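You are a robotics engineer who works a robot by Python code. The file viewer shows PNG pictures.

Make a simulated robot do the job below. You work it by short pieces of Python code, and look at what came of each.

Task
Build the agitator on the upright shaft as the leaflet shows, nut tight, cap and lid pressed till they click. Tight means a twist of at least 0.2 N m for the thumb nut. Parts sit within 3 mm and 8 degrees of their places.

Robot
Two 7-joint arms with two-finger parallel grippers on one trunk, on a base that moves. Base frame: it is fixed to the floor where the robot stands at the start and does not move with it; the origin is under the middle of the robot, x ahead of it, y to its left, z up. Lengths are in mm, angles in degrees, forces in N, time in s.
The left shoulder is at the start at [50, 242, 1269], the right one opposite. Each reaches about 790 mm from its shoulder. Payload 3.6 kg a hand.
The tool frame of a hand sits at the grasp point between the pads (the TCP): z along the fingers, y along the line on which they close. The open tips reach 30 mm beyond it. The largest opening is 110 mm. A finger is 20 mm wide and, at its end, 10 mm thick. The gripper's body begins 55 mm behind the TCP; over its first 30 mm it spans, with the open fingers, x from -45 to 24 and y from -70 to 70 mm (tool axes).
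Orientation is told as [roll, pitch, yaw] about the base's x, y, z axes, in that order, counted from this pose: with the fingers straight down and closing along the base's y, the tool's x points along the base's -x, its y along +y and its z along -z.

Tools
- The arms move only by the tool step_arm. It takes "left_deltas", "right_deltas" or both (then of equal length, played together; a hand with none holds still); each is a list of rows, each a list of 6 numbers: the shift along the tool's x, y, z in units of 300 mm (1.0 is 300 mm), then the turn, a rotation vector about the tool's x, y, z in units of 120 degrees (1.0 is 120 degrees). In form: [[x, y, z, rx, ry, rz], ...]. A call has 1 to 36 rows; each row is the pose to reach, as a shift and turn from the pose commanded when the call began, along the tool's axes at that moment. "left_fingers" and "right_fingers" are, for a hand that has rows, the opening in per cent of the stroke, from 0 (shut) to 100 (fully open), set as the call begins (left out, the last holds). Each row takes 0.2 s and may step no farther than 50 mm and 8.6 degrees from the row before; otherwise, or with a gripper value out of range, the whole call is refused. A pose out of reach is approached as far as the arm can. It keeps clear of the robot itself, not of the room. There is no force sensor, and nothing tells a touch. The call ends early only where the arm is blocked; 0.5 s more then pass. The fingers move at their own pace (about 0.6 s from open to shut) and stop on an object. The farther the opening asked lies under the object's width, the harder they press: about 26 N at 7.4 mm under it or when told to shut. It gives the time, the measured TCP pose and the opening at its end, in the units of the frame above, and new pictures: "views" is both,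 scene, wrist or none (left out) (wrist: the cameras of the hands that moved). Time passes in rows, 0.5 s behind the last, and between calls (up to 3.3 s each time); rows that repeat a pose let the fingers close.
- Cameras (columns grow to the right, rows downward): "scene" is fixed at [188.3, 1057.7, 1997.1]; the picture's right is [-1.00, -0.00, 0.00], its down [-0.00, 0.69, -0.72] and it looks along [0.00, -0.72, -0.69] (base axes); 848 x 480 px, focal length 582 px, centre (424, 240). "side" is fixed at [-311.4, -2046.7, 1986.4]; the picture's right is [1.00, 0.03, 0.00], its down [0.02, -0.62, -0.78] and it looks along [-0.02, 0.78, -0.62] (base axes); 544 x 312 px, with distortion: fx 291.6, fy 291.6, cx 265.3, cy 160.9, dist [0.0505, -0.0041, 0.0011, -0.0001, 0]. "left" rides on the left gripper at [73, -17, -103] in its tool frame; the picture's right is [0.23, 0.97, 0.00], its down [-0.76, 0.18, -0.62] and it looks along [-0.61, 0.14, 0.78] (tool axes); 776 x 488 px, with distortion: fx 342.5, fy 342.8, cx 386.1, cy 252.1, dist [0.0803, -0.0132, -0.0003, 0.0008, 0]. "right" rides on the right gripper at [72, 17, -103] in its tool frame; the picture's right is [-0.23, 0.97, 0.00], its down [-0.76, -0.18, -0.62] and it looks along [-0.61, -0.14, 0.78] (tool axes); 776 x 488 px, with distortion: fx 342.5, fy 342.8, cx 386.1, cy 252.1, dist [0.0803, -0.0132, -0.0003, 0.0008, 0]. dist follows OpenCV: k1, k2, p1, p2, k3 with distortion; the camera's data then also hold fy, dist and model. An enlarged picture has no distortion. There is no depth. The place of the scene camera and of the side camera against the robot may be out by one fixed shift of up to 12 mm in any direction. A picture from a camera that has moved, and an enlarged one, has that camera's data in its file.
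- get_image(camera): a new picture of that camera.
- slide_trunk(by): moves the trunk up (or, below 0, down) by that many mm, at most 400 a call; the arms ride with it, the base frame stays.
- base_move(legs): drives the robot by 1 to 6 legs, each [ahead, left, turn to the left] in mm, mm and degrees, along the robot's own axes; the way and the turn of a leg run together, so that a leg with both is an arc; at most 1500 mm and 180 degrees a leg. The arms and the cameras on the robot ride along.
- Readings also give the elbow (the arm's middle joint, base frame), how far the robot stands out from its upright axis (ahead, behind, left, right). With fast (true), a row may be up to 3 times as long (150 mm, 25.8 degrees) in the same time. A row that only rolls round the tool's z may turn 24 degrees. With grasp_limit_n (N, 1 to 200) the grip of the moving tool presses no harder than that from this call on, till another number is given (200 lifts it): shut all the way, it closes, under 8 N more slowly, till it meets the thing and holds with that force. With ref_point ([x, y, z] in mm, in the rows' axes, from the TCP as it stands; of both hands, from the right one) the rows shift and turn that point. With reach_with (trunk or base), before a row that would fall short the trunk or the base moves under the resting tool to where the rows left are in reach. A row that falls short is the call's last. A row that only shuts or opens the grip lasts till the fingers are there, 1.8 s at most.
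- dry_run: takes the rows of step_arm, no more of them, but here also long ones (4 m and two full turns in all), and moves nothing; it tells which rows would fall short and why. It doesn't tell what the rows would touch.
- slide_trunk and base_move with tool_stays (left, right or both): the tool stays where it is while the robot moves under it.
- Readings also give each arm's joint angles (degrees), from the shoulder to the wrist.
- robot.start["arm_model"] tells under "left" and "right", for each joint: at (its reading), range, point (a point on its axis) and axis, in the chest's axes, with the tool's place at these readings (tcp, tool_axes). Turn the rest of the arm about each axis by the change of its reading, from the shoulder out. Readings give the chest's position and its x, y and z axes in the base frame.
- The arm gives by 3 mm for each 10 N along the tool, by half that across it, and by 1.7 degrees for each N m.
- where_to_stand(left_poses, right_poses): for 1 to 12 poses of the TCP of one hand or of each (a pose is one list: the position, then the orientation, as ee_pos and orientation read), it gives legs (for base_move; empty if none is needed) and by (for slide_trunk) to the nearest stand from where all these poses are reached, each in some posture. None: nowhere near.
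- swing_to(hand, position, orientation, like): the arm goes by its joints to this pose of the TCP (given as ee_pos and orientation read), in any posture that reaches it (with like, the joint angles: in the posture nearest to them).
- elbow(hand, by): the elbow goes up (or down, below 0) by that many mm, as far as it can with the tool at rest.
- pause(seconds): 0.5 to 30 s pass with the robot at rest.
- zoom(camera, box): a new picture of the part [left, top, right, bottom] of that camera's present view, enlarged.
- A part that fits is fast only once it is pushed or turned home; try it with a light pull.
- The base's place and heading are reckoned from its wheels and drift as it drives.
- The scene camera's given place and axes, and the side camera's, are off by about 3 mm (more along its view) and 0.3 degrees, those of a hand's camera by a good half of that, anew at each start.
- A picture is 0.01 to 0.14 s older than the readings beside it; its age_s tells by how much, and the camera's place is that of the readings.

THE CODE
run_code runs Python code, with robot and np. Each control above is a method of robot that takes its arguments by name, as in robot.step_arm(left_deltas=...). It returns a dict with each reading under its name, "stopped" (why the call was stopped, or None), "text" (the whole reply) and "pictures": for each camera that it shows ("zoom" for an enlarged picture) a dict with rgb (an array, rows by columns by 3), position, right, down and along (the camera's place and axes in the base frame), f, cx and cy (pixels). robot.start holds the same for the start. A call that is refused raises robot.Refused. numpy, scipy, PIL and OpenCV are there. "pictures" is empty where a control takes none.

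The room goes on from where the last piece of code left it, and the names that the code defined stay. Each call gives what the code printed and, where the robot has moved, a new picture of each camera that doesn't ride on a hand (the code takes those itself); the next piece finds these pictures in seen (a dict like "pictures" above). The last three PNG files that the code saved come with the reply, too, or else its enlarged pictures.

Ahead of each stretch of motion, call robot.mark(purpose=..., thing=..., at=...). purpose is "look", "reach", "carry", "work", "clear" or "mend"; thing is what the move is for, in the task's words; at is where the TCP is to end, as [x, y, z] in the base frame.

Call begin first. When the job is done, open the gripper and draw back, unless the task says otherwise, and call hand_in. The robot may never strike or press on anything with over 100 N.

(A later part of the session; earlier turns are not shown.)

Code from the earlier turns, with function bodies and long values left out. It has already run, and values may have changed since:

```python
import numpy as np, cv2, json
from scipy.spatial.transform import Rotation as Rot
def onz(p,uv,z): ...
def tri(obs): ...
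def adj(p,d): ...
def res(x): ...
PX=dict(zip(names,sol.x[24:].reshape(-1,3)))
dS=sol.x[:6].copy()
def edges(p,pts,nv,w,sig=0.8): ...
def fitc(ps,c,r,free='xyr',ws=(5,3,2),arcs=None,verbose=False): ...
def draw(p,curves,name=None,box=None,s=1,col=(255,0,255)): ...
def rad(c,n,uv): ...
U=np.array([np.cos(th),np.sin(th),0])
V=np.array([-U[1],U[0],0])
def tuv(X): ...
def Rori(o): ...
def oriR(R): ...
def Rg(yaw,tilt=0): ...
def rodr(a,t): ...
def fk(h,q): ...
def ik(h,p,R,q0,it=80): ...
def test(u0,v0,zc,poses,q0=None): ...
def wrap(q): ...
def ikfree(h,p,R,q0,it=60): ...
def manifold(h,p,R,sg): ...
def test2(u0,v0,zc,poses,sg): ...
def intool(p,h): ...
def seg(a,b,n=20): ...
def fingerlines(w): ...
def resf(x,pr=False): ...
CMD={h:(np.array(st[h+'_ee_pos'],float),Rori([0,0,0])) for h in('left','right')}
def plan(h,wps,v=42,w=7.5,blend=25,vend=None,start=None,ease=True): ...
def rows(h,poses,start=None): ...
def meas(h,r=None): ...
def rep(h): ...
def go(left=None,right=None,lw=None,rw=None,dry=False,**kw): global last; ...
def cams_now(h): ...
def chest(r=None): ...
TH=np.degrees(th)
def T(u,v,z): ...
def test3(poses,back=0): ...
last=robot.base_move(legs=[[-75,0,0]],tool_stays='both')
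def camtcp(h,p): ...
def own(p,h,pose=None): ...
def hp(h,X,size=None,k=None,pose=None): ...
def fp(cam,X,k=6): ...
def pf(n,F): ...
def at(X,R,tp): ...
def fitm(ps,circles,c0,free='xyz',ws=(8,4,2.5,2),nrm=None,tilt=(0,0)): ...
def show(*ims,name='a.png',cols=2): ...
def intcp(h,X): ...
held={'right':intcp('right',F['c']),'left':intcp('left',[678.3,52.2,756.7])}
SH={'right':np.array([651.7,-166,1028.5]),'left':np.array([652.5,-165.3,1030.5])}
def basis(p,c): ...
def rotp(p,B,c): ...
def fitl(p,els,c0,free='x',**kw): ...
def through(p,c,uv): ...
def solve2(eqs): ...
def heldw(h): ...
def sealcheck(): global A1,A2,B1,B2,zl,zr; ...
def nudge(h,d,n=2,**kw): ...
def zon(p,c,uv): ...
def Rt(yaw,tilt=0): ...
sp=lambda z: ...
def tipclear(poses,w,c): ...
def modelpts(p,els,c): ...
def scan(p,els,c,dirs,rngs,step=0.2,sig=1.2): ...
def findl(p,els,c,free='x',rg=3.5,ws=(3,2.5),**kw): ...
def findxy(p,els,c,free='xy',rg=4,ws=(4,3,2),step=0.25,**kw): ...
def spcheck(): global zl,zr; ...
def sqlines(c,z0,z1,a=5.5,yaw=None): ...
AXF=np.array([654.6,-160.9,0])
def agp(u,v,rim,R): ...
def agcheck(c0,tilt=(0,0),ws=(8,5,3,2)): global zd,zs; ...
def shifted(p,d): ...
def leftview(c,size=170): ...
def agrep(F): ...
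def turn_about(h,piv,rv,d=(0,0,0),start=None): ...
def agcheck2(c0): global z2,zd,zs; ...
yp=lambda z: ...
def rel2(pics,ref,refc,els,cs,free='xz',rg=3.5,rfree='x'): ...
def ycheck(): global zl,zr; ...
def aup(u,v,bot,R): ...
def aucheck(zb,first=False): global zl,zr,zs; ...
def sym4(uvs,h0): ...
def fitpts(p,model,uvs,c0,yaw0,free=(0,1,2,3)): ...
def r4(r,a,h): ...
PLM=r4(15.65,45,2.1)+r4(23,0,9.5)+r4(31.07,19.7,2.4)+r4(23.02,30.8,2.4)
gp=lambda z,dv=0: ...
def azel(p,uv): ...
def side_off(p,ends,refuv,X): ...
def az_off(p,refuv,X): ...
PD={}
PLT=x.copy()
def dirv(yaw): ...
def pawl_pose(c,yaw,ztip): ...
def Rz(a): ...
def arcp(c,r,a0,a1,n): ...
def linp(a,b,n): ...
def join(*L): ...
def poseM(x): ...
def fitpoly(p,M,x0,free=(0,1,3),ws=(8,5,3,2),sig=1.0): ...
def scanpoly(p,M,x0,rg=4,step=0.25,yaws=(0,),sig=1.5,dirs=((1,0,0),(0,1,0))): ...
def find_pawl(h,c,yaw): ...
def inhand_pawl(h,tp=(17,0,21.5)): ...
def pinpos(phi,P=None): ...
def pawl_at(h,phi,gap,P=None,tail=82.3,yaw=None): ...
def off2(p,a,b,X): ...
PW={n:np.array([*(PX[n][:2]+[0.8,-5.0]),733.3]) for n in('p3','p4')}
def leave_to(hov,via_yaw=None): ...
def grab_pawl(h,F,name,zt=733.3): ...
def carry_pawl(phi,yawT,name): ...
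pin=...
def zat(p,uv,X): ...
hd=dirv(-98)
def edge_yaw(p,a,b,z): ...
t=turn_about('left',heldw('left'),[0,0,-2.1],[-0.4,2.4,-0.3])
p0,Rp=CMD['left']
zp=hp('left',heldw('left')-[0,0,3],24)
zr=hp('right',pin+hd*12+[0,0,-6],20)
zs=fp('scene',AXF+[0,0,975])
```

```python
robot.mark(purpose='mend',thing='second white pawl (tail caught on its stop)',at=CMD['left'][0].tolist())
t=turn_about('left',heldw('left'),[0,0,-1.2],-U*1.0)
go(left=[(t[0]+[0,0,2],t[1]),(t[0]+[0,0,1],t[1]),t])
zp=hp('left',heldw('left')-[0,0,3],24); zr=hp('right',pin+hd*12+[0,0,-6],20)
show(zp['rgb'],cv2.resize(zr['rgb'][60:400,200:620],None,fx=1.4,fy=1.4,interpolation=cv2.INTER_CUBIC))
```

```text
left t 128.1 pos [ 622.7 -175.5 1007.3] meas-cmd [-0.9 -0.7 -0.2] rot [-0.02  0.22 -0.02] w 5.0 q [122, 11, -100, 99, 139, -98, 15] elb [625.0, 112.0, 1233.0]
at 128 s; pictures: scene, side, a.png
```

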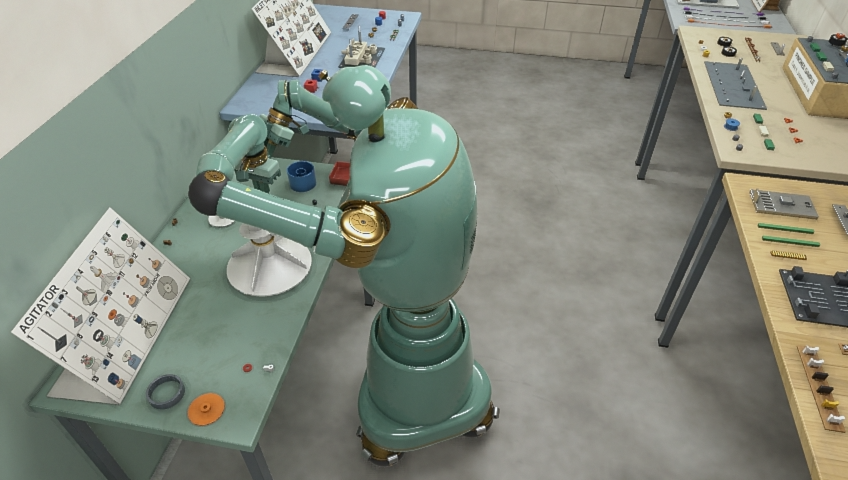

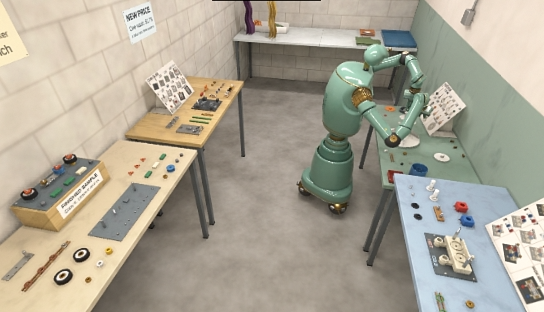

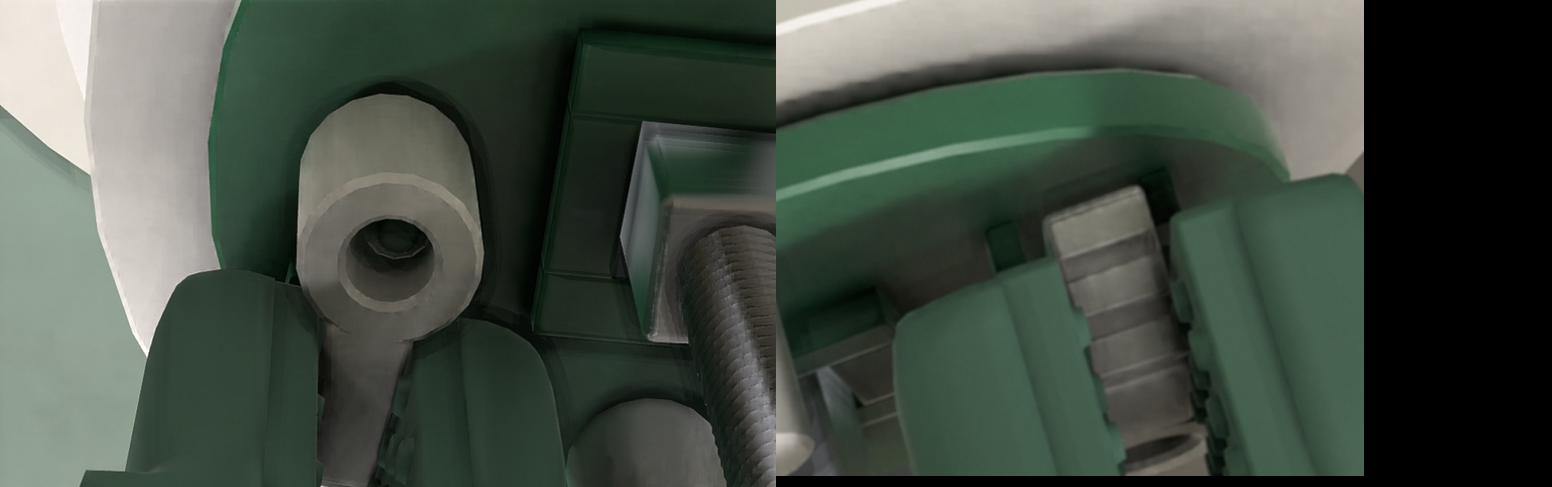

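```python
robot.mark(purpose='carry',thing='second white pawl to its pin',at=CMD['left'][0].tolist())
nudge('left',U*0.3+[0,0,-1.2],1)
hov=pawl_pose(PW['p4'],PD['p4'],720.3+30); pl=leave_to(hov)
print(tipclear(pl,12,SH['left']),[round(p[2]-30) for p,R in pl])
d=robot.dry_run(left_deltas=rows('left',pl))['text']; print(d,len(pl))
if 'every row' in d:
    robot.mark(purpose='reach',thing='third white pawl',at=hov[0].tolist())
    go(left=pl,lw=12)
    F,zp=find_pawl('left',PW['p4'],PD['p4']); zr=hp('right',PLT[:3],50); zs=fp('scene',AXF+[0,0,975])
    show(draw(zp,F['curves']),zr['rgb'],cv2.resize(zs['rgb'][140:340,290:560],None,fx=2.4,fy=2.4,interpolation=cv2.INTER_CUBIC))
```

```text
left t 128.6 pos [ 621.7 -174.9 1005.8] meas-cmd [-2.2 -0.1 -0.5] rot [ 0.07  0.19 -0.02] w 5.0 q [121, 11, -100, 100, 138, -98, 15] elb [630.0, 110.0, 1233.0]
[11, 11, 11, 4, 39, 74, 95, 117, 139, 162, 184, 207, 231, 254, 274, 295, 316, 336, 347, 348, 348, 348] [976, 993, 1027, 1048, 1048, 1044, 1026, 1008, 990, 972, 954, 936, 918, 900, 874, 849, 823, 799, 781, 766, 756, 750]
every row is in reach 22
left t 133.8 pos [597.1 195.7 781.3] meas-cmd [-1.2 -1.1  1. ] rot [ 0.3   0.3  -0.25] w 11.8 q [101, 78, -124, 129, 87, -75, 89] elb [479.0, 416.0, 1110.0]
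pawl [581.53 196.98 733.3 ] yaw 9.5 0.35 101 / 132
at 134 s; pictures: scene, side, a.png
```

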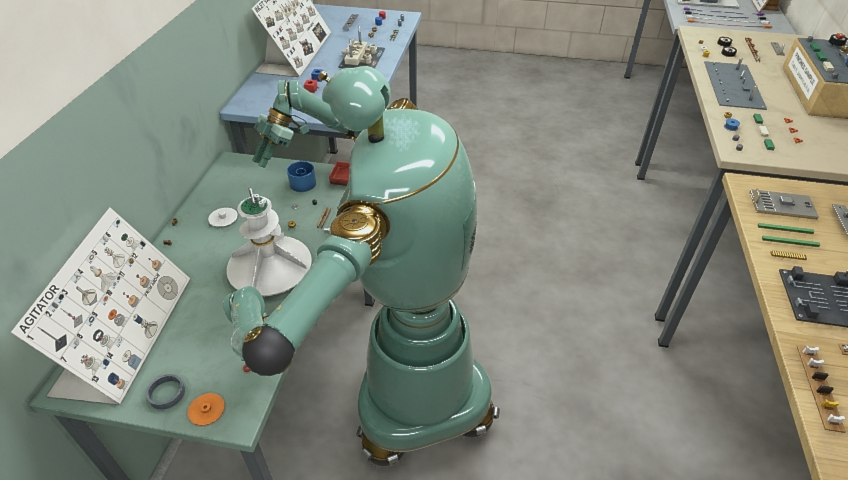

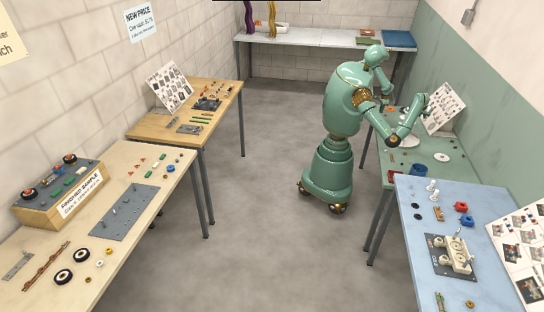

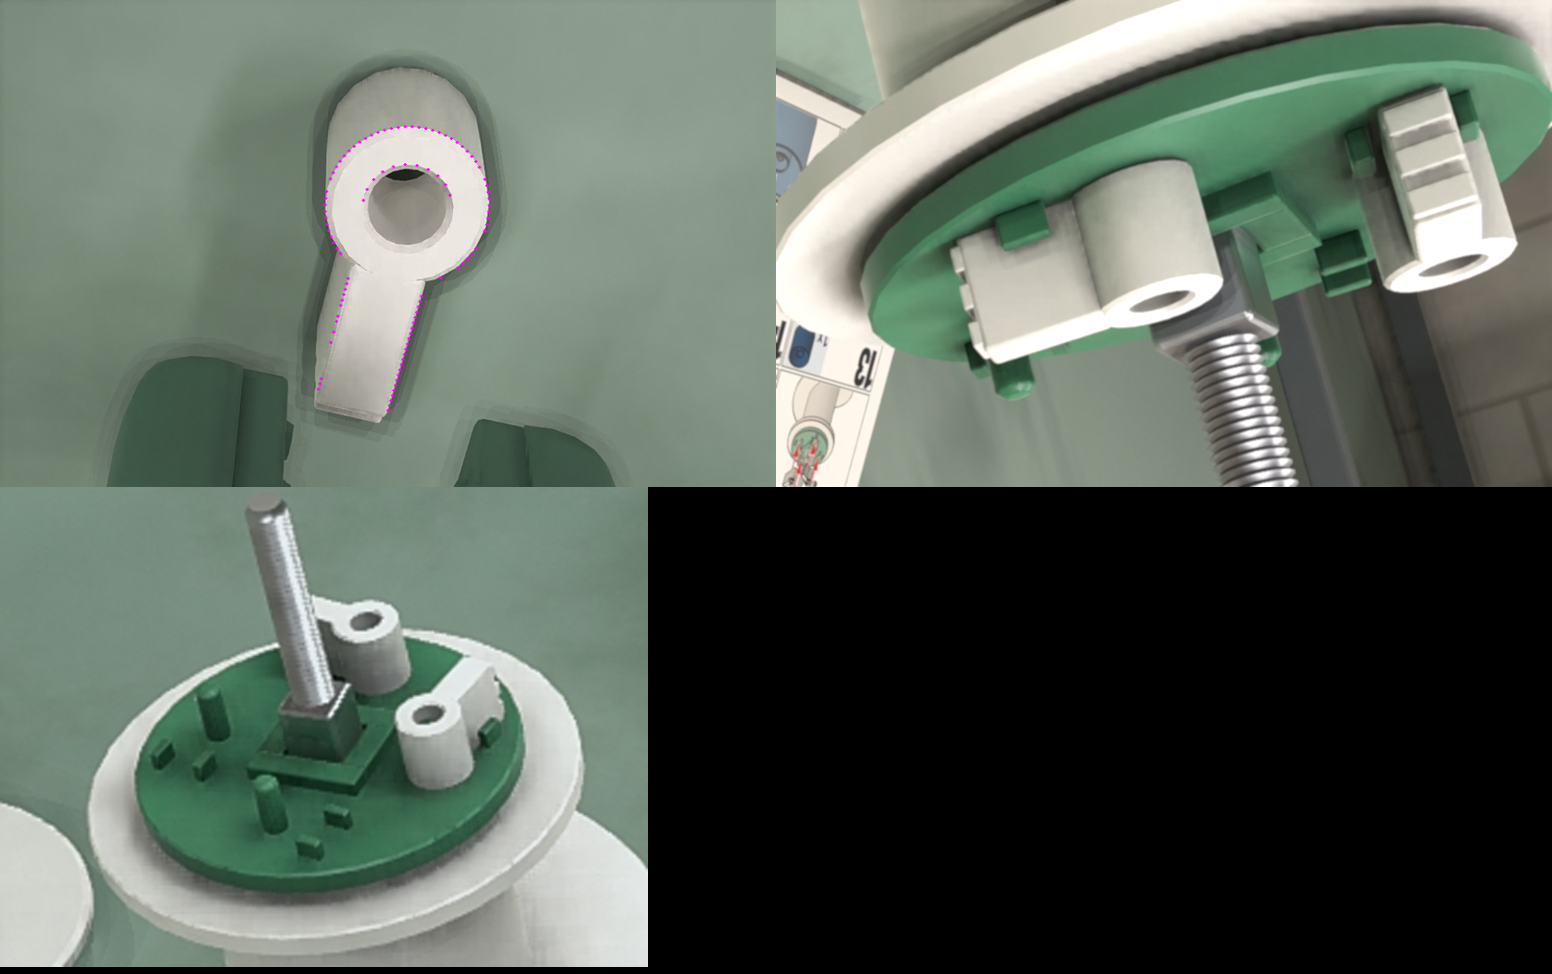

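```python
F,zp=find_pawl('left',[581.9,197,731.8],9.5)
ok,G,zp=grab_pawl('left',F,'third white pawl',731.8); im1=draw(zp,G['curves'])
def pawl_depth(h):
    G,z_=inhand_pawl(h,held[h])
    Gd=fitm(z_,[dict(r=6.15,arcs=[(-115,115)]),dict(r=6.15,dz=-13,arcs=[(-70,70)]),dict(r=6.15,side=(-11,-2))],G['c'],'xyz',ws=(4,3,2)); print('free depth',intcp(h,Gd['c']),Gd['med']); return z_
pawl_depth('left')
PLT[3]=TH-2.0; PLT[:3]=[653.2,-165.5,969.3]
if ok and last['left_gripper_width']<6.5 and carry_pawl(90,-190,'third white pawl to its pin'):
    pin=pinpos(90); zp=hp('left',pin+[0,0,3],40); zs=fp('scene',AXF+[0,0,975]); zr=hp('right',pin+[0,0,3],30)
    show(zp['rgb'],zr['rgb'],cv2.resize(zs['rgb'][140:340,290:560],None,fx=2.4,fy=2.4,interpolation=cv2.INTER_CUBIC),im1)
else: show(im1)
```

```text
pawl [582.08 197.14 731.8 ] yaw 9.8 0.26 115 / 132
left t 135.9 pos [597.2 195.8 755.3] meas-cmd [-2.2 -1.1  2. ] rot [ 0.3  -0.1   0.04] w 16.2 q [96, 76, -125, 126, 82, -70, 88] elb [488.0, 412.0, 1100.0]
before closing [17.2   0.06 21.5 ]
left t 136.9 pos [597.6 195.6 755.3] meas-cmd [-1.8 -1.3  2. ] rot [ 0.3  -0.    0.04] w 5.3 q [96, 76, -125, 126, 82, -70, 88] elb [487.0, 413.0, 1103.0]
held c [581.32 197.29 731.8 ] tilt [0. 0.] r,dz [[6.15, 0.0], [3.0, -0.35], [6.15, -13.12], [6.15, 0.0]] med 0.48 inl 301 / 343
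in tool [18.06  0.14 21.5 ]
held c [581.32 197.3  731.8 ] tilt [0. 0.] r,dz [[6.15, 0.0], [3.0, -0.35], [6.15, -13.15], [6.15, 0.0]] med 0.46 inl 296 / 343
in tool [18.06  0.15 21.5 ]
free depth [18.32  0.06 20.9 ] 0.25
[350, 349, 341, 331, 321, 311, 302, 293, 285, 277, 269, 258, 246, 231, 216, 201, 186, 172, 158, 144, 131, 118, 101, 61, 22, 14, 14, 14, 14, 14] [735, 769, 787, 798, 809, 819, 830, 841, 851, 862, 873, 883, 894, 909, 924, 939, 955, 970, 985, 1000, 1015, 1031, 1043, 1044, 1043, 1023, 1006, 996, 990, 986]
left hand would fall short: row 23, 24, 25, 26, 27, 28, 29, 30, 31, 32 (row 23: joint 5, 7 at its end (1 is at the shoulder); short by 8.0 mm and 87.0 degrees; another posture of the arm reaches the last pose; with reach_with the robot looks for a place from which the rows are in reach) 30
at 137 s; pictures: scene, side, a.png
```

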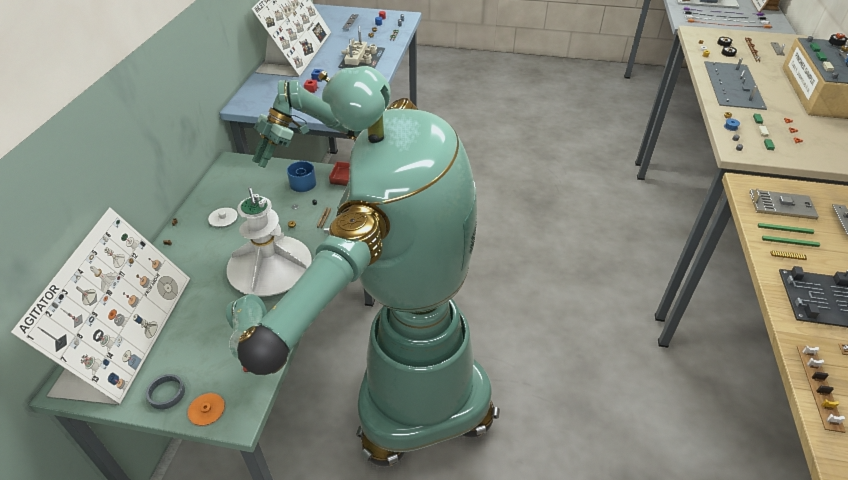

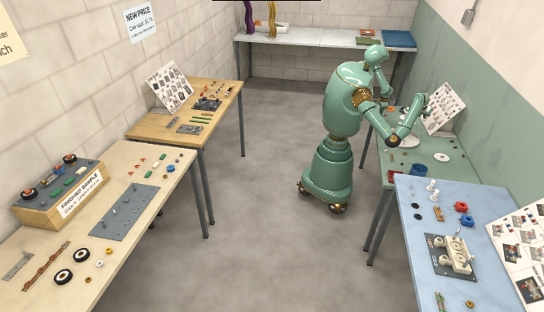

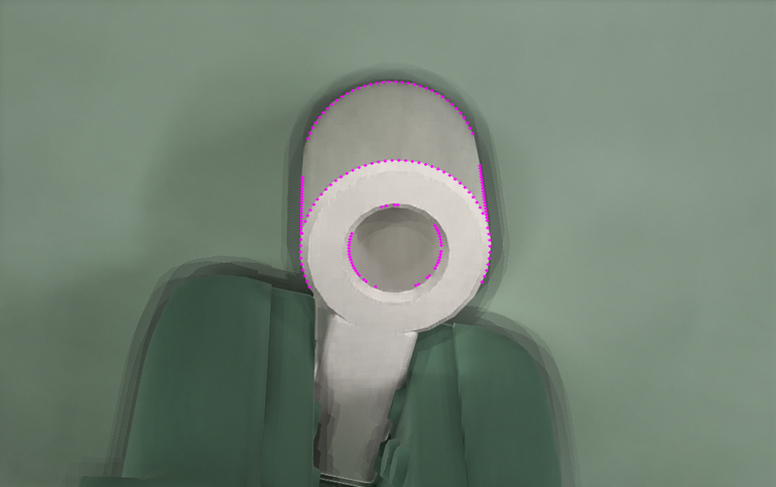

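```python
def rows(h,poses,start=None):
    p0,R0=start or CMD[h]; out=[]; prev=np.zeros(3)
    for p,R in poses:
        rv=np.degrees(Rot.from_matrix(R0.T@R).as_rotvec()); n=np.linalg.norm(rv)
        if n>1e-6: rv=min([rv,rv*(1-360/n)],key=lambda v:np.linalg.norm(v-prev))
        prev=rv; out.append(np.r_[R0.T@(p-p0)/300,rv/120].tolist())
    return out
held['left']=np.array([18.2,0.1,21.2])
a,Ra=CMD['left']; tg=pawl_at('left',90,6); y0=9.8; mid=lambda t: Rt(y0+(-189.7-y0)*t); av=tuv(a); tv=tuv(tg[0])
pl=plan('left',[(a+[0,0,50],mid(0.08)),(T(-75,240,910),mid(0.5)),(T(tv[0],tv[1]+75,1042),mid(0.9)),(tg[0]*[1,1,0]+[0,0,1040],tg[1]),tg],blend=12,vend=4,w=8.3)
print(tipclear(pl,6,SH['left']),[round(p[2]-34.5) for p,R in pl])
d=robot.dry_run(left_deltas=rows('left',pl+plan('left',[pawl_at('left',90,-9)],start=tg)))['text']; print(d,len(pl))
if 'every row' in d:
    robot.mark(purpose='carry',thing='third white pawl to its pin',at=tg[0].tolist()); go(left=pl)
    pin=pinpos(90); zp=hp('left',pin+[0,0,3],40); zs=fp('scene',AXF+[0,0,975]); zr=hp('right',pin+[0,0,3],30)
    show(zp['rgb'],zr['rgb'],cv2.resize(zs['rgb'][140:340,290:560],None,fx=2.4,fy=2.4,interpolation=cv2.INTER_CUBIC))
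```

```text
[350, 349, 346, 335, 325, 314, 304, 295, 286, 277, 267, 255, 242, 224, 207, 191, 174, 158, 143, 127, 113, 98, 78, 46, 27, 16, 14, 14, 14] [729, 750, 771, 782, 792, 803, 813, 824, 834, 845, 855, 866, 876, 890, 903, 917, 930, 944, 958, 971, 985, 998, 1007, 1006, 1006, 1004, 995, 988, 984]
every row is in reach 29
left t 143.1 pos [ 641.1 -138.4 1019. ] meas-cmd [-0.1 -1.7  0. ] rot [0.13 0.06 0.25] w 5.3 q [111, 18, -87, 102, 139, -115, -66] elb [642.0, 151.0, 1185.0]
at 143 s; pictures: scene, side, a.png
```

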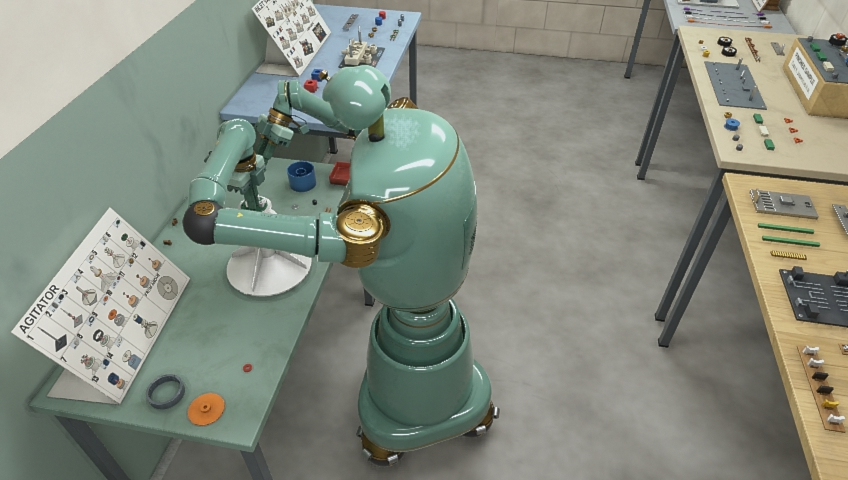

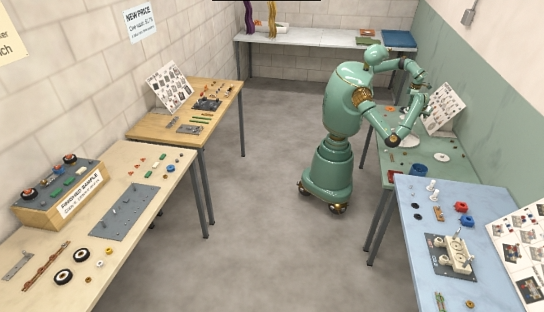

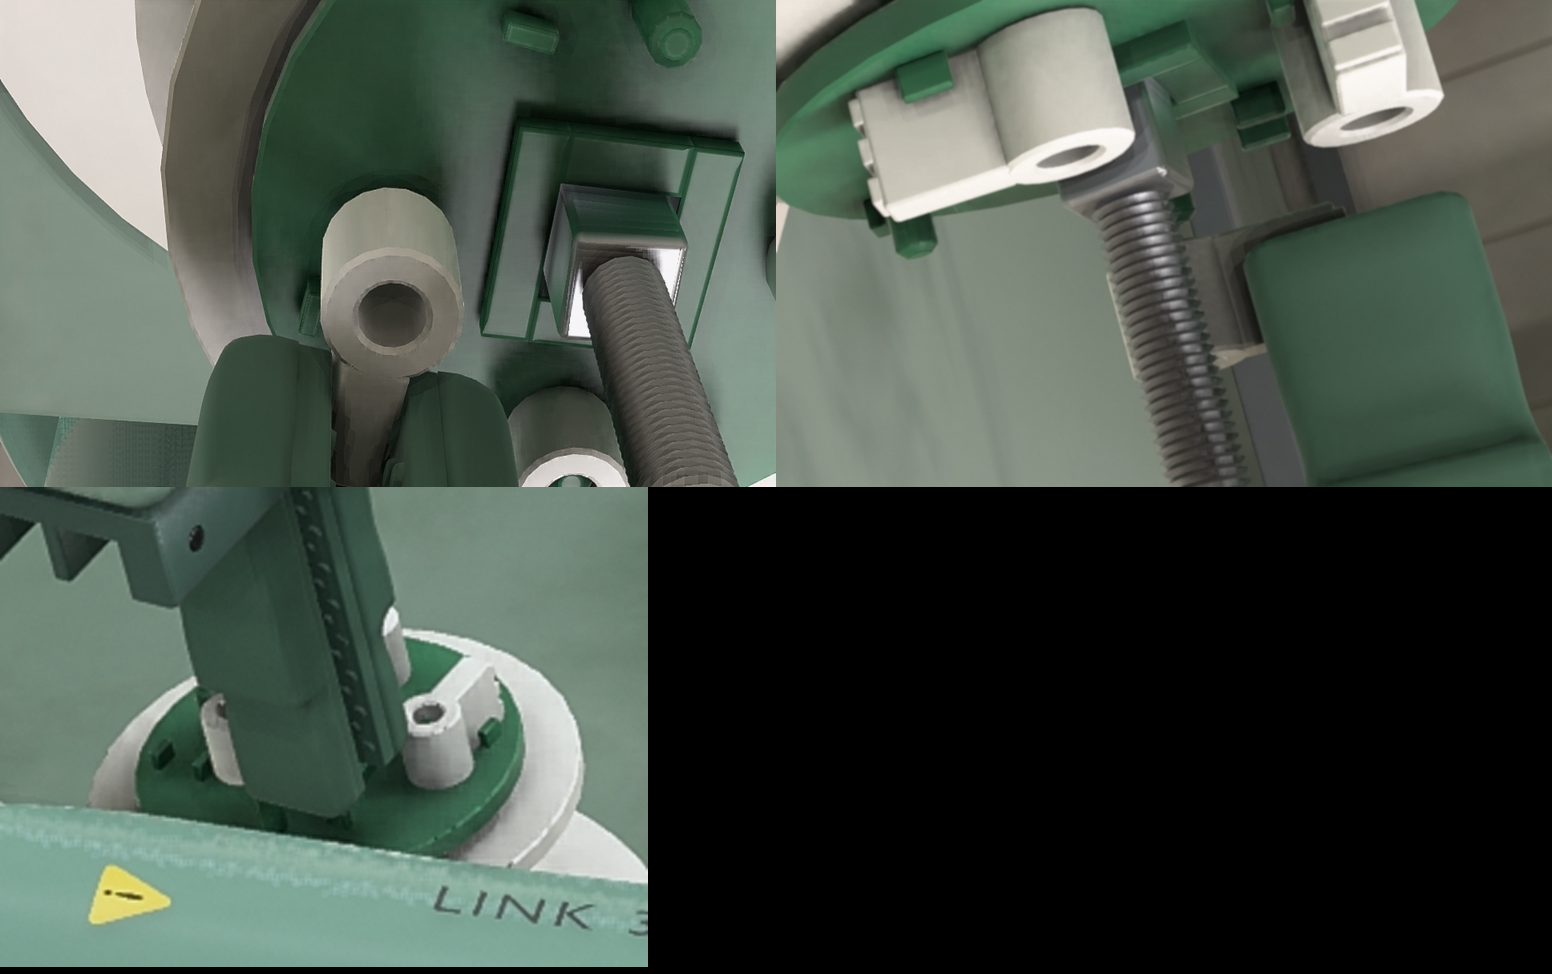

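```python
hw=heldw('left'); D=np.linalg.norm((pin-zr['position'])[:2]); l=basis(zr,pin)[:,0]
o=(azel(zr,(1194-776,208))[0]*D-2.35)-(np.mean([azel(zr,(1107-776,275))[0],azel(zr,(1136-776,375))[0]])*D+6.15); print('right view',l,o)
zpin=zat(zr,(1186-776,222),pin+basis(zr,pin)[:,1]*1.5); zb=zat(zr,(1290-776,218),hw+dirv(170)*14-V*3*0); print('pin top',zpin,'pawl bottom',zat(zr,(1345-776,206),hw+dirv(170)*17.3-V*2.9))
uvs=[(517,124),(744,151),(482,335),(679,43),(531,37)]
x,e=fitpts(zp,PLM,uvs,PLT[:3],PLT[3]); print('free z',x,x[3]-TH,e,pinpos(90,x)-hw)
for zz in(968.5,970):
    x,e=fitpts(zp,PLM,uvs,[*PLT[:2],zz],PLT[3],free=(0,1,3)); print('z',zz,x,x[3]-TH,e,pinpos(90,x)-hw,(pinpos(90,x)-hw)@l)
print(hw)
```

```text
right view [-0.92  0.39  0.  ] 1.867235261313681
pin top 979.1771805579156 pawl bottom 983.9834117220885
free z [ 649.45 -164.83  967.64  -14.18] -3.6370706218875277 4.6889929819493545 [ -3.11   0.52 -20.66]
z 968.5 [ 649.76 -164.73  968.5   -14.17] -3.6212749710282743 5.202601672178389 [ -2.81   0.62 -19.8 ] 2.8300899846171528
z 970 [ 650.29 -164.57  970.    -14.14] -3.5933674165749405 6.107183435034699 [ -2.28   0.79 -18.3 ] 2.4095307380485025
[ 658.2  -143.05  997.8 ]
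at 143 s; pictures: none, as the robot has not moved
```

```python
print('plate edges',edge_yaw(zp,(517,124),(744,151),972),edge_yaw(zp,(516,128),(482,333),972),edge_yaw(zp,(482,335),(590,344),972))
t=turn_about('left',hw,[0,0,-1.0],[-2.0,0.7,-3]); go(left=plan('left',[t],v=2,w=1.2,ease=False))
zp=hp('left',heldw('left')-[0,0,3],24); zr=hp('right',pin+[0,0,3],20)
show(zp['rgb'],cv2.resize(zr['rgb'][60:400,200:700],None,fx=1.43,fy=1.43,interpolation=cv2.INTER_CUBIC))
```

```text
plate edges -3.4182783194379027 -2.3444013294170816 -1.8760715919614057
left t 143.8 pos [ 637.6 -137.4 1015.9] meas-cmd [-1.7 -1.7 -0.1] rot [0.17 0.15 0.05] w 5.3 q [111, 18, -87, 103, 139, -115, -66] elb [642.0, 149.0, 1184.0]
at 144 s; pictures: scene, side, a.png
```

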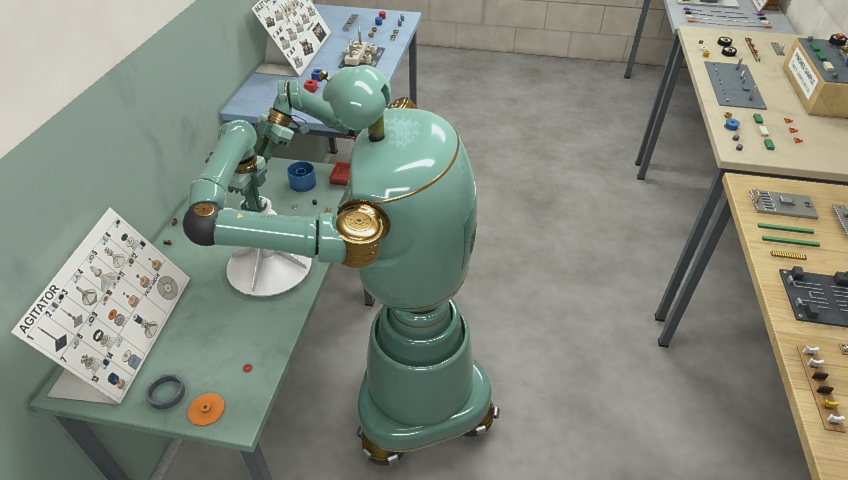

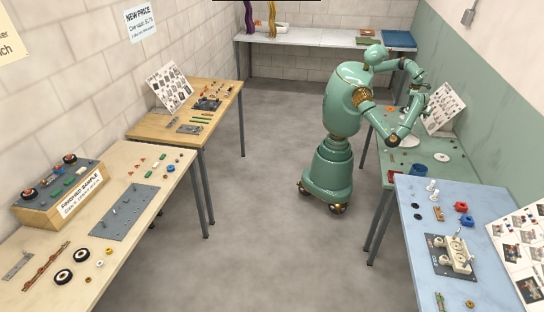

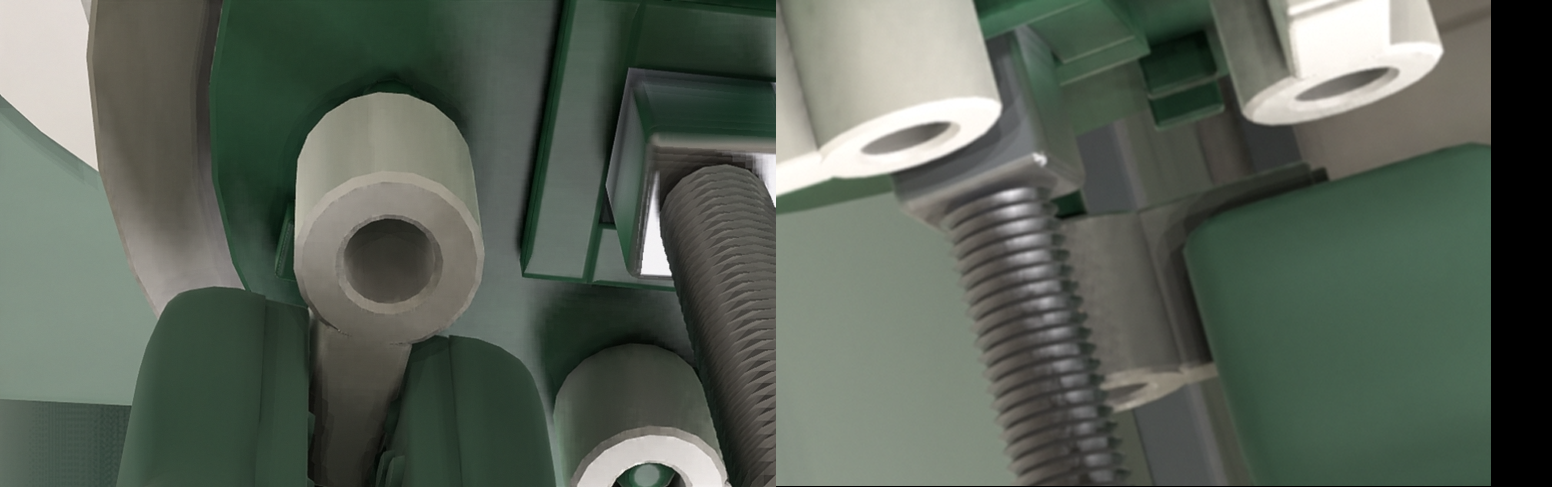

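```python
import inspect
pp=pinpos(90)
zl=hp('left',pp,40); zr=hp('right',pp,50); zs=fp('scene',pp,6); zl2=hp('left',pp-[0,0,8],100)
show(zl['rgb'],zr['rgb'],zs['rgb'],zl2['rgb'])
print(pp,heldw('left'))
```

```text
[ 658.2  -143.05  978.8 ] [ 656.2  -142.35  994.8 ]
at 144 s; pictures: a.png
```

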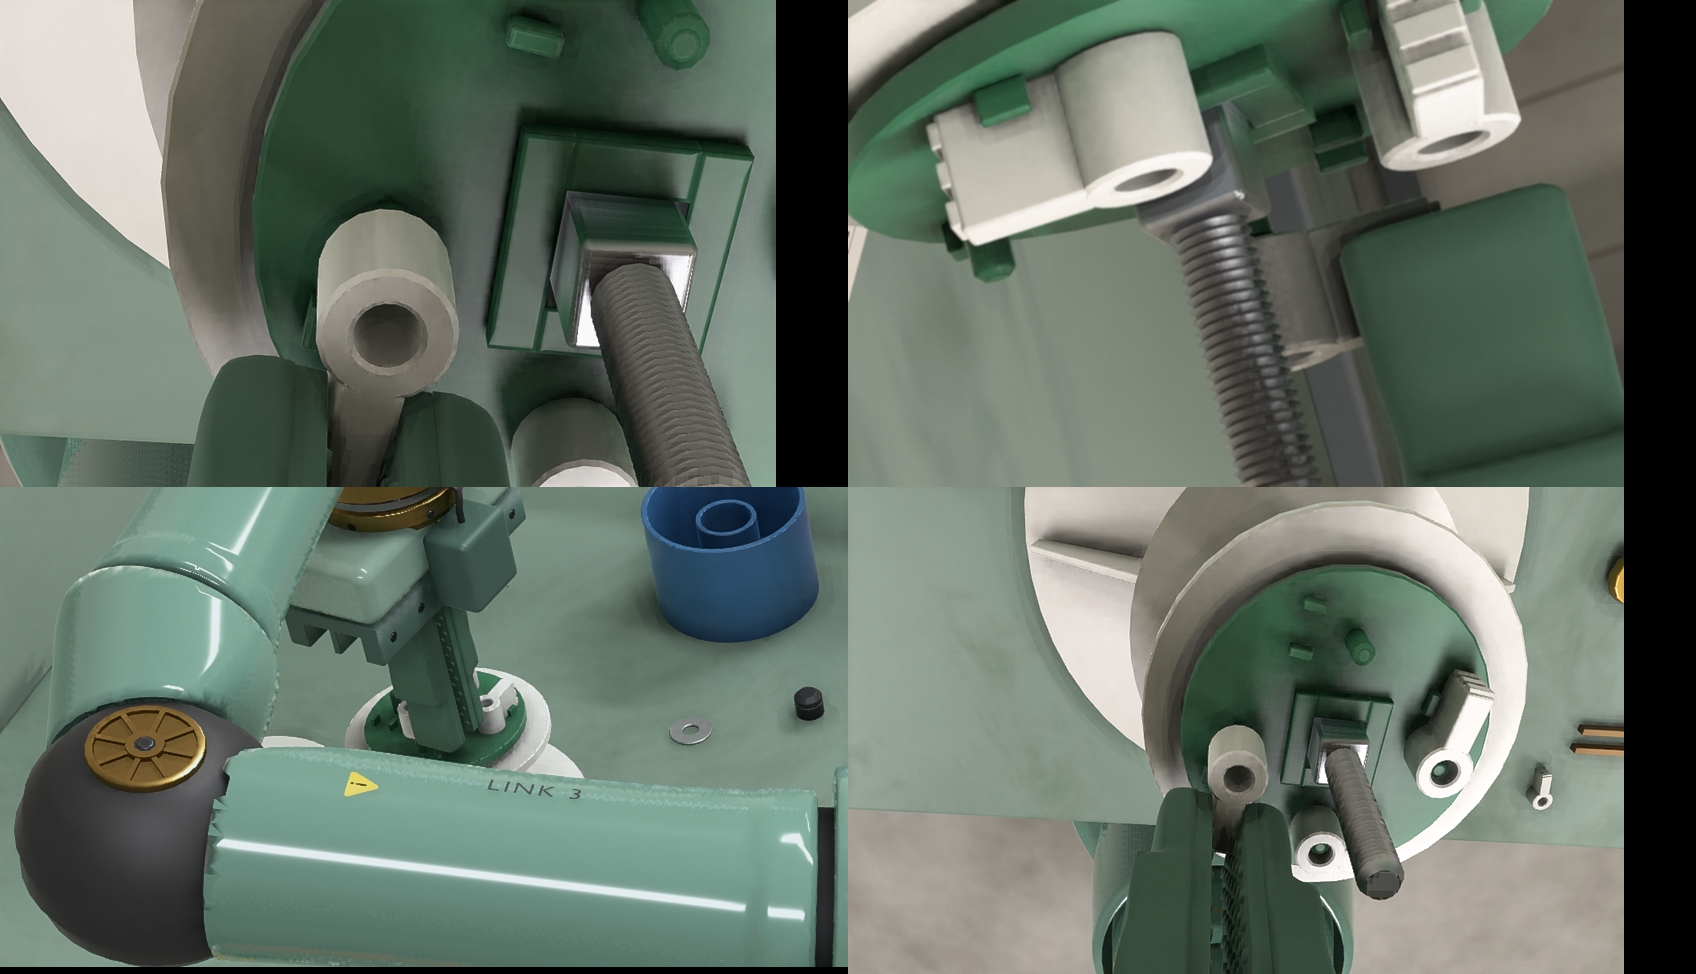

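```python
p,R=CMD['left']
robot.mark(purpose='carry',thing='white pawl',at=(p-[0,0,11.8]).tolist())
go(left=[(p-[0,0,d],R) for d in (1.5,3.5,6,8.5,10.5,11.8)])
zl=hp('left',pp,40); zr=hp('right',pp,50); zs=fp('scene',pp,6); zl2=hp('left',pp-[0,0,8],100)
show(zl['rgb'],zr['rgb'],zs['rgb'],zl2['rgb'])
pawl_depth('left')
```

```text
left t 145.4 pos [ 638.7 -136.9 1004.7] meas-cmd [-0.6 -1.2  0.5] rot [0.13 0.06 0.05] w 5.3 q [109, 18, -87, 104, 137, -115, -66] elb [645.0, 153.0, 1172.0]
held c [ 656.1  -142.29  983.  ] tilt [0. 0.] r,dz [[6.15, 0.0], [3.0, -0.35], [6.15, -13.45], [6.15, 0.0]] med 0.52 inl 333 / 398
in tool [18.09  0.08 21.2 ]
free depth [18.43 -0.03 20.7 ] 0.25
at 145 s; pictures: scene, side, a.png
```

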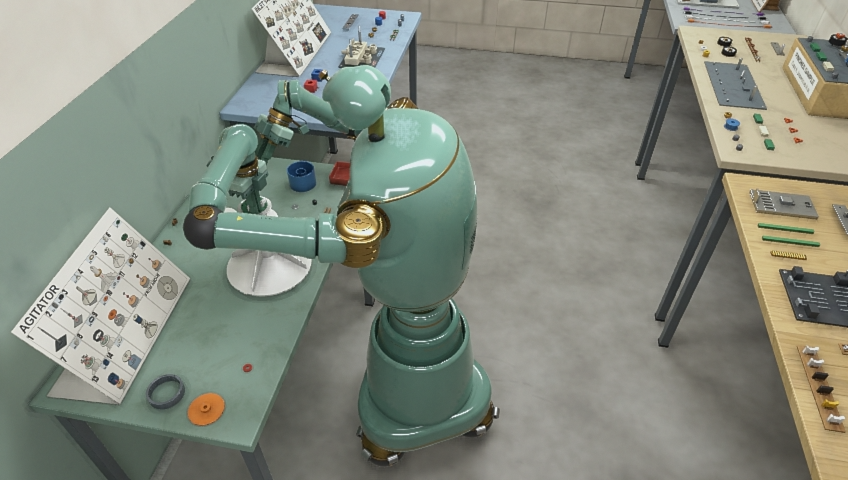

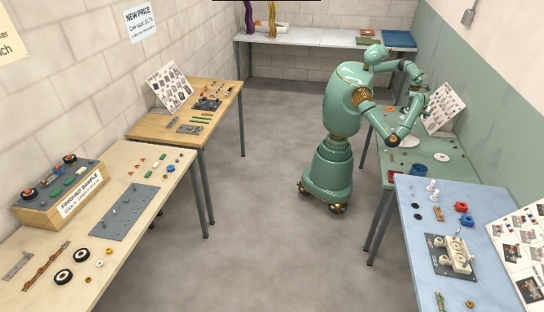

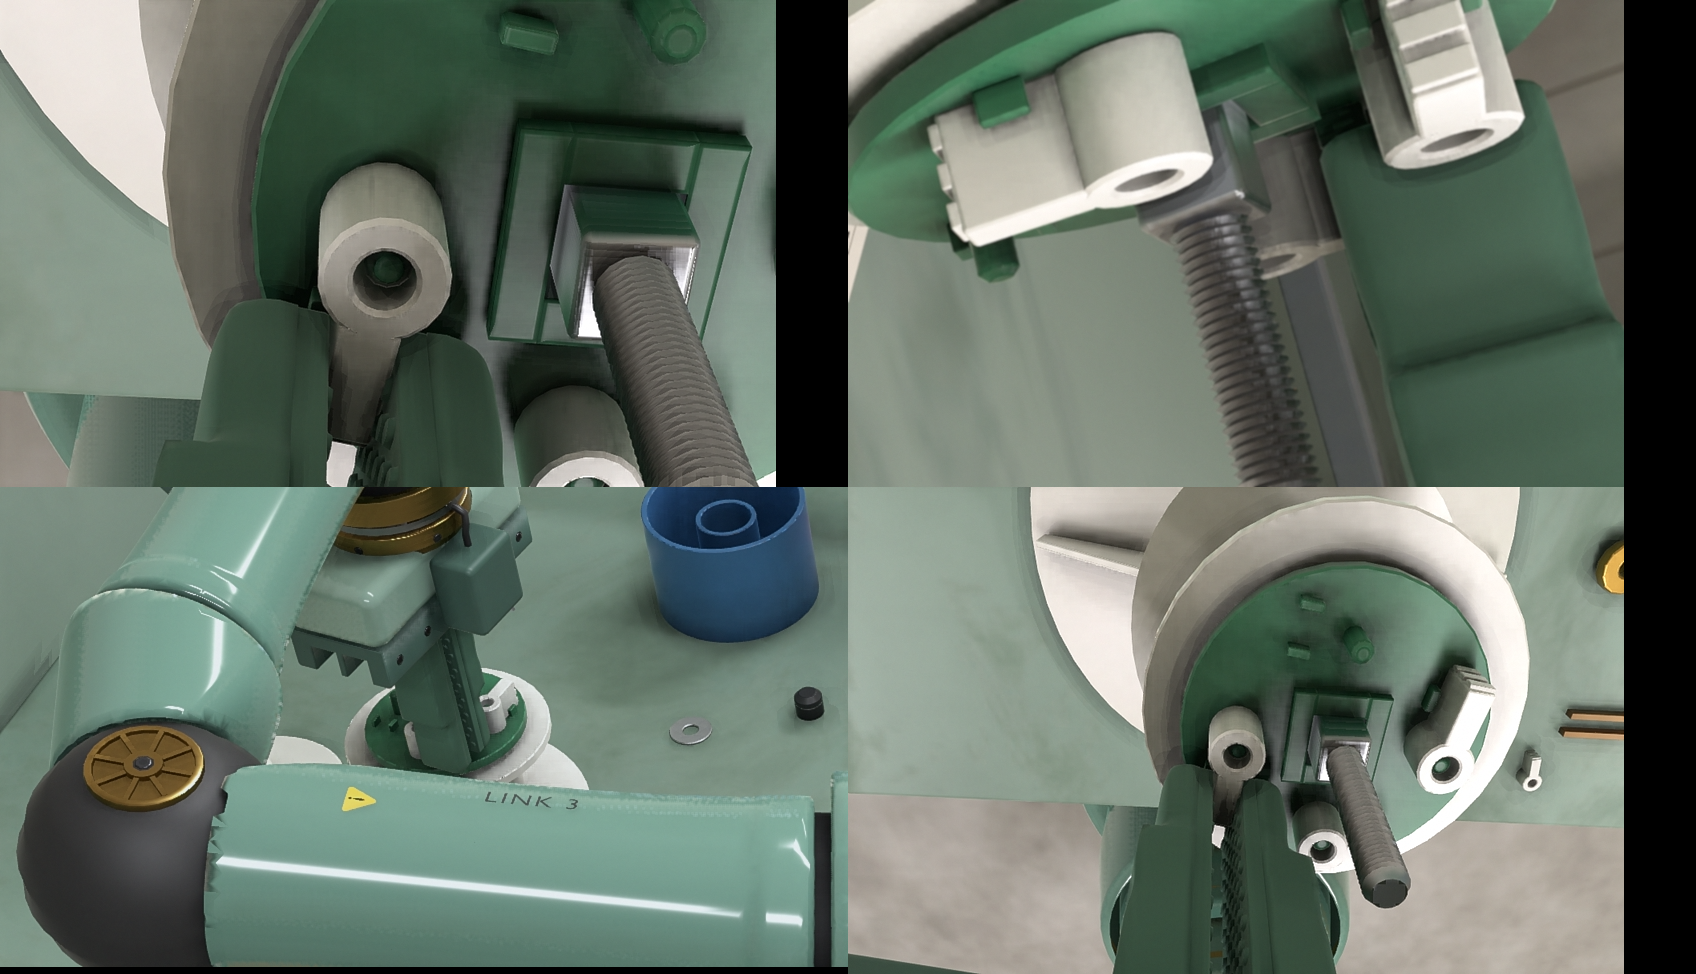

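```python
p1=PX['p1']+[-2.5,-5.5,0]
hovR=pawl_pose(p1,16,745)
a,Ra=CMD['right']
plR=plan('right',[(T(-60,-185,900),Rt(30,18)),(hovR[0]+[0,0,30],hovR[1]),hovR],blend=14,vend=6)
go(right=plR,dry=True); print(tuv(hovR[0]))
rg=PX['ring']+[0.8,-5,0]
for yw in (0,20,40,60,90,-20):
    hv=(rg*[1,1,0]+[0,0,790],Rt(yw))
    print(yw,robot.dry_run(left_deltas=rows('left',[(CMD['left'][0]+[0,0,70],CMD['left'][1]),(T(5,75,1078),Rt(-150)),(T(50,300,930),Rt(-60)),hv,(hv[0]-[0,0,35],hv[1])]))['text'])
```

```text
12 rows every row is in reach
[-114.29 -190.41  775.  ]
0 every row is in reach
20 every row is in reach
40 every row is in reach
60 every row is in reach
90 every row is in reach
-20 every row is in reach
at 145 s; pictures: scene, side
```

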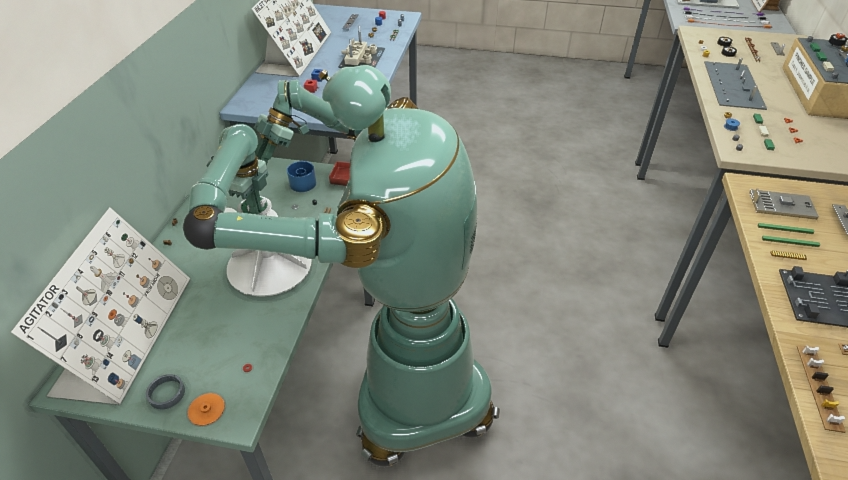

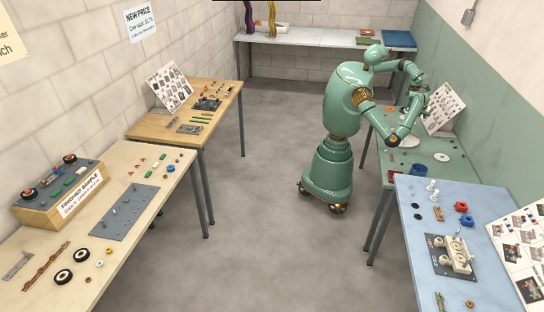

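```python
S=adj(robot.get_image(camera='scene')['pictures']['scene'],dS)
for uv in [(120,403),(190,278),(47,397)]:
    print(uv,tuv(onz(S,uv,720)))
for uv in [(12,330),(110,208)]:
    print(uv,[tuv(onz(S,uv,z)).round() for z in (900,950,1000)])
hovL=(rg*[1,1,0]+[0,0,795],Rt(0))
plL=leave_to(hovL); print(len(plL)); go(left=plL,right=plR,dry=True)
for p,R in plL: print(tuv(p).round(),round(np.degrees(np.arctan2(-R[1,0],-R[0,0]))-TH))
show(fp('scene',rg,4)['rgb'])
```

```text
(120, 403) [189.45 504.23 720.  ]
(190, 278) [217.9   84.89 720.  ]
(47, 397) [375.29 523.03 720.  ]
(12, 330) [array([422., 463., 900.]), array([372., 493., 950.]), array([ 321.,  523., 1000.])]
(110, 208) [array([448.,  19., 900.]), array([397.,  69., 950.]), array([ 345.,  119., 1000.])]
33
33 rows every row is in reach
[ -19.   22. 1004.] 169
[ -19.   22. 1021.] 169
[ -19.   22. 1053.] 169
[ -16.   29. 1078.] 173
[ -10.   43. 1078.] 180
[  -4.   56. 1078.] 188
[   3.   70. 1078.] -165
[   8.   86. 1072.] -158
[  12.  105. 1061.] -150
[  16.  124. 1051.] -143
[  20.  142. 1041.] -136
[  24.  161. 1030.] -128
[  28.  179. 1020.] -121
[  32.  198. 1010.] -114
[ 36. 216. 999.] -106
[ 40. 235. 989.] -99
[ 44. 254. 979.] -92
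[ 49. 272. 968.] -84
[ 53. 291. 958.] -77
[ 57. 309. 948.] -70
[ 61. 328. 937.] -62
[ 65. 345. 926.] -55
[ 68. 360. 913.] -48
[ 72. 374. 900.] -40
[ 75. 389. 888.] -33
[ 79. 403. 875.] -26
[ 82. 418. 862.] -18
[ 86. 433. 849.] -11
[ 89. 446. 837.] -4
[ 91. 454. 825.] 0
[ 91. 454. 810.] 0
[ 91. 454. 801.] 0
[ 91. 454. 795.] 0
at 145 s; pictures: scene, side, a.png
```

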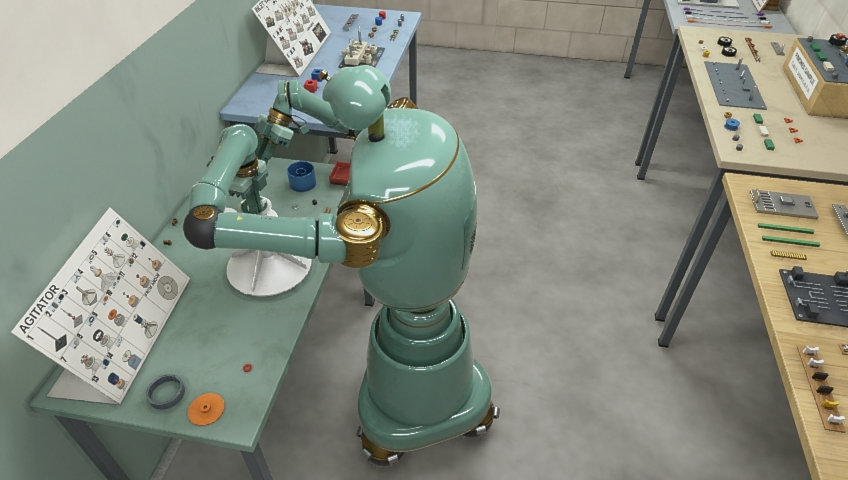

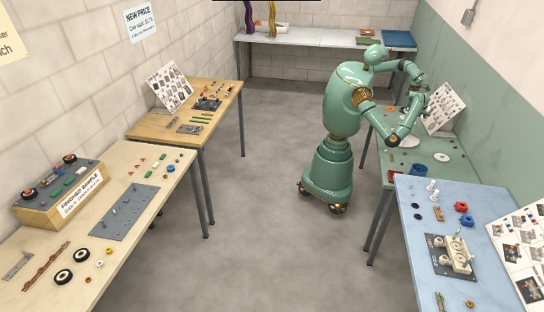

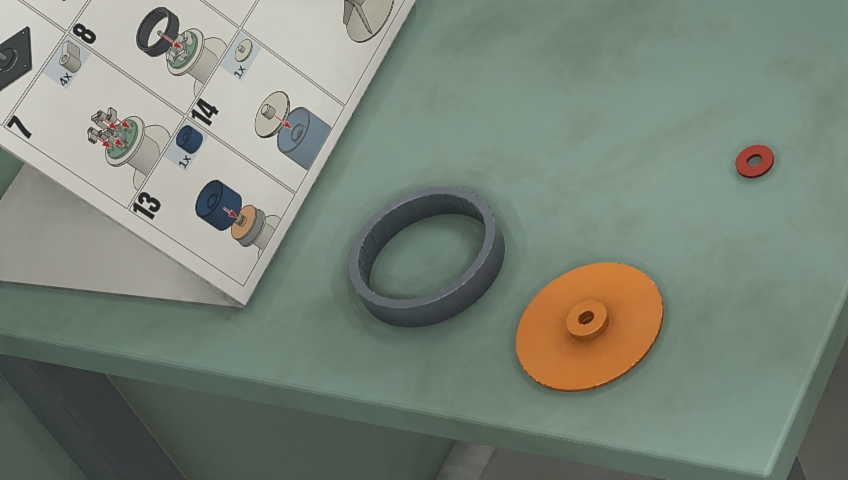

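```python
robot.mark(purpose='reach',thing='white pawl (right hand); dark ring (left hand)',at=hovR[0].tolist())
plL=[CMD['left']]+plL
go(left=plL,right=plR,lw=12,rw=16)
held.pop('left',None)
F,z=find_pawl('right',p1,16)
zs=fp('scene',PLT[:3]+[0,0,8],6); zl=hp('left',rg,110); zr=hp('right',p1,120)
show(draw(z,F['curves']),zs['rgb'],zl['rgb'],zr['rgb'])
```

```text
left t 152.8 pos [824.9 268.5 795. ] meas-cmd [-2.  -0.6  0. ] rot [-0.1   0.02 -0.05] w 12.1 q [103, 55, -121, 70, 123, -73, 32] elb [576.0, 340.0, 1115.0]
right t 152.8 pos [ 505.9 -327.5  777.3] meas-cmd [-1.1 -0.3  2.3] rot [ 0.32 -0.17  0.15] w 16.4 q [45, 46, -61, 130, 94, -123, 97] elb [340.0, -566.0, 939.0]
pawl [ 488.81 -326.04  731.7 ] yaw 9.8 0.32 97 / 132
at 153 s; pictures: scene, side, a.png
```

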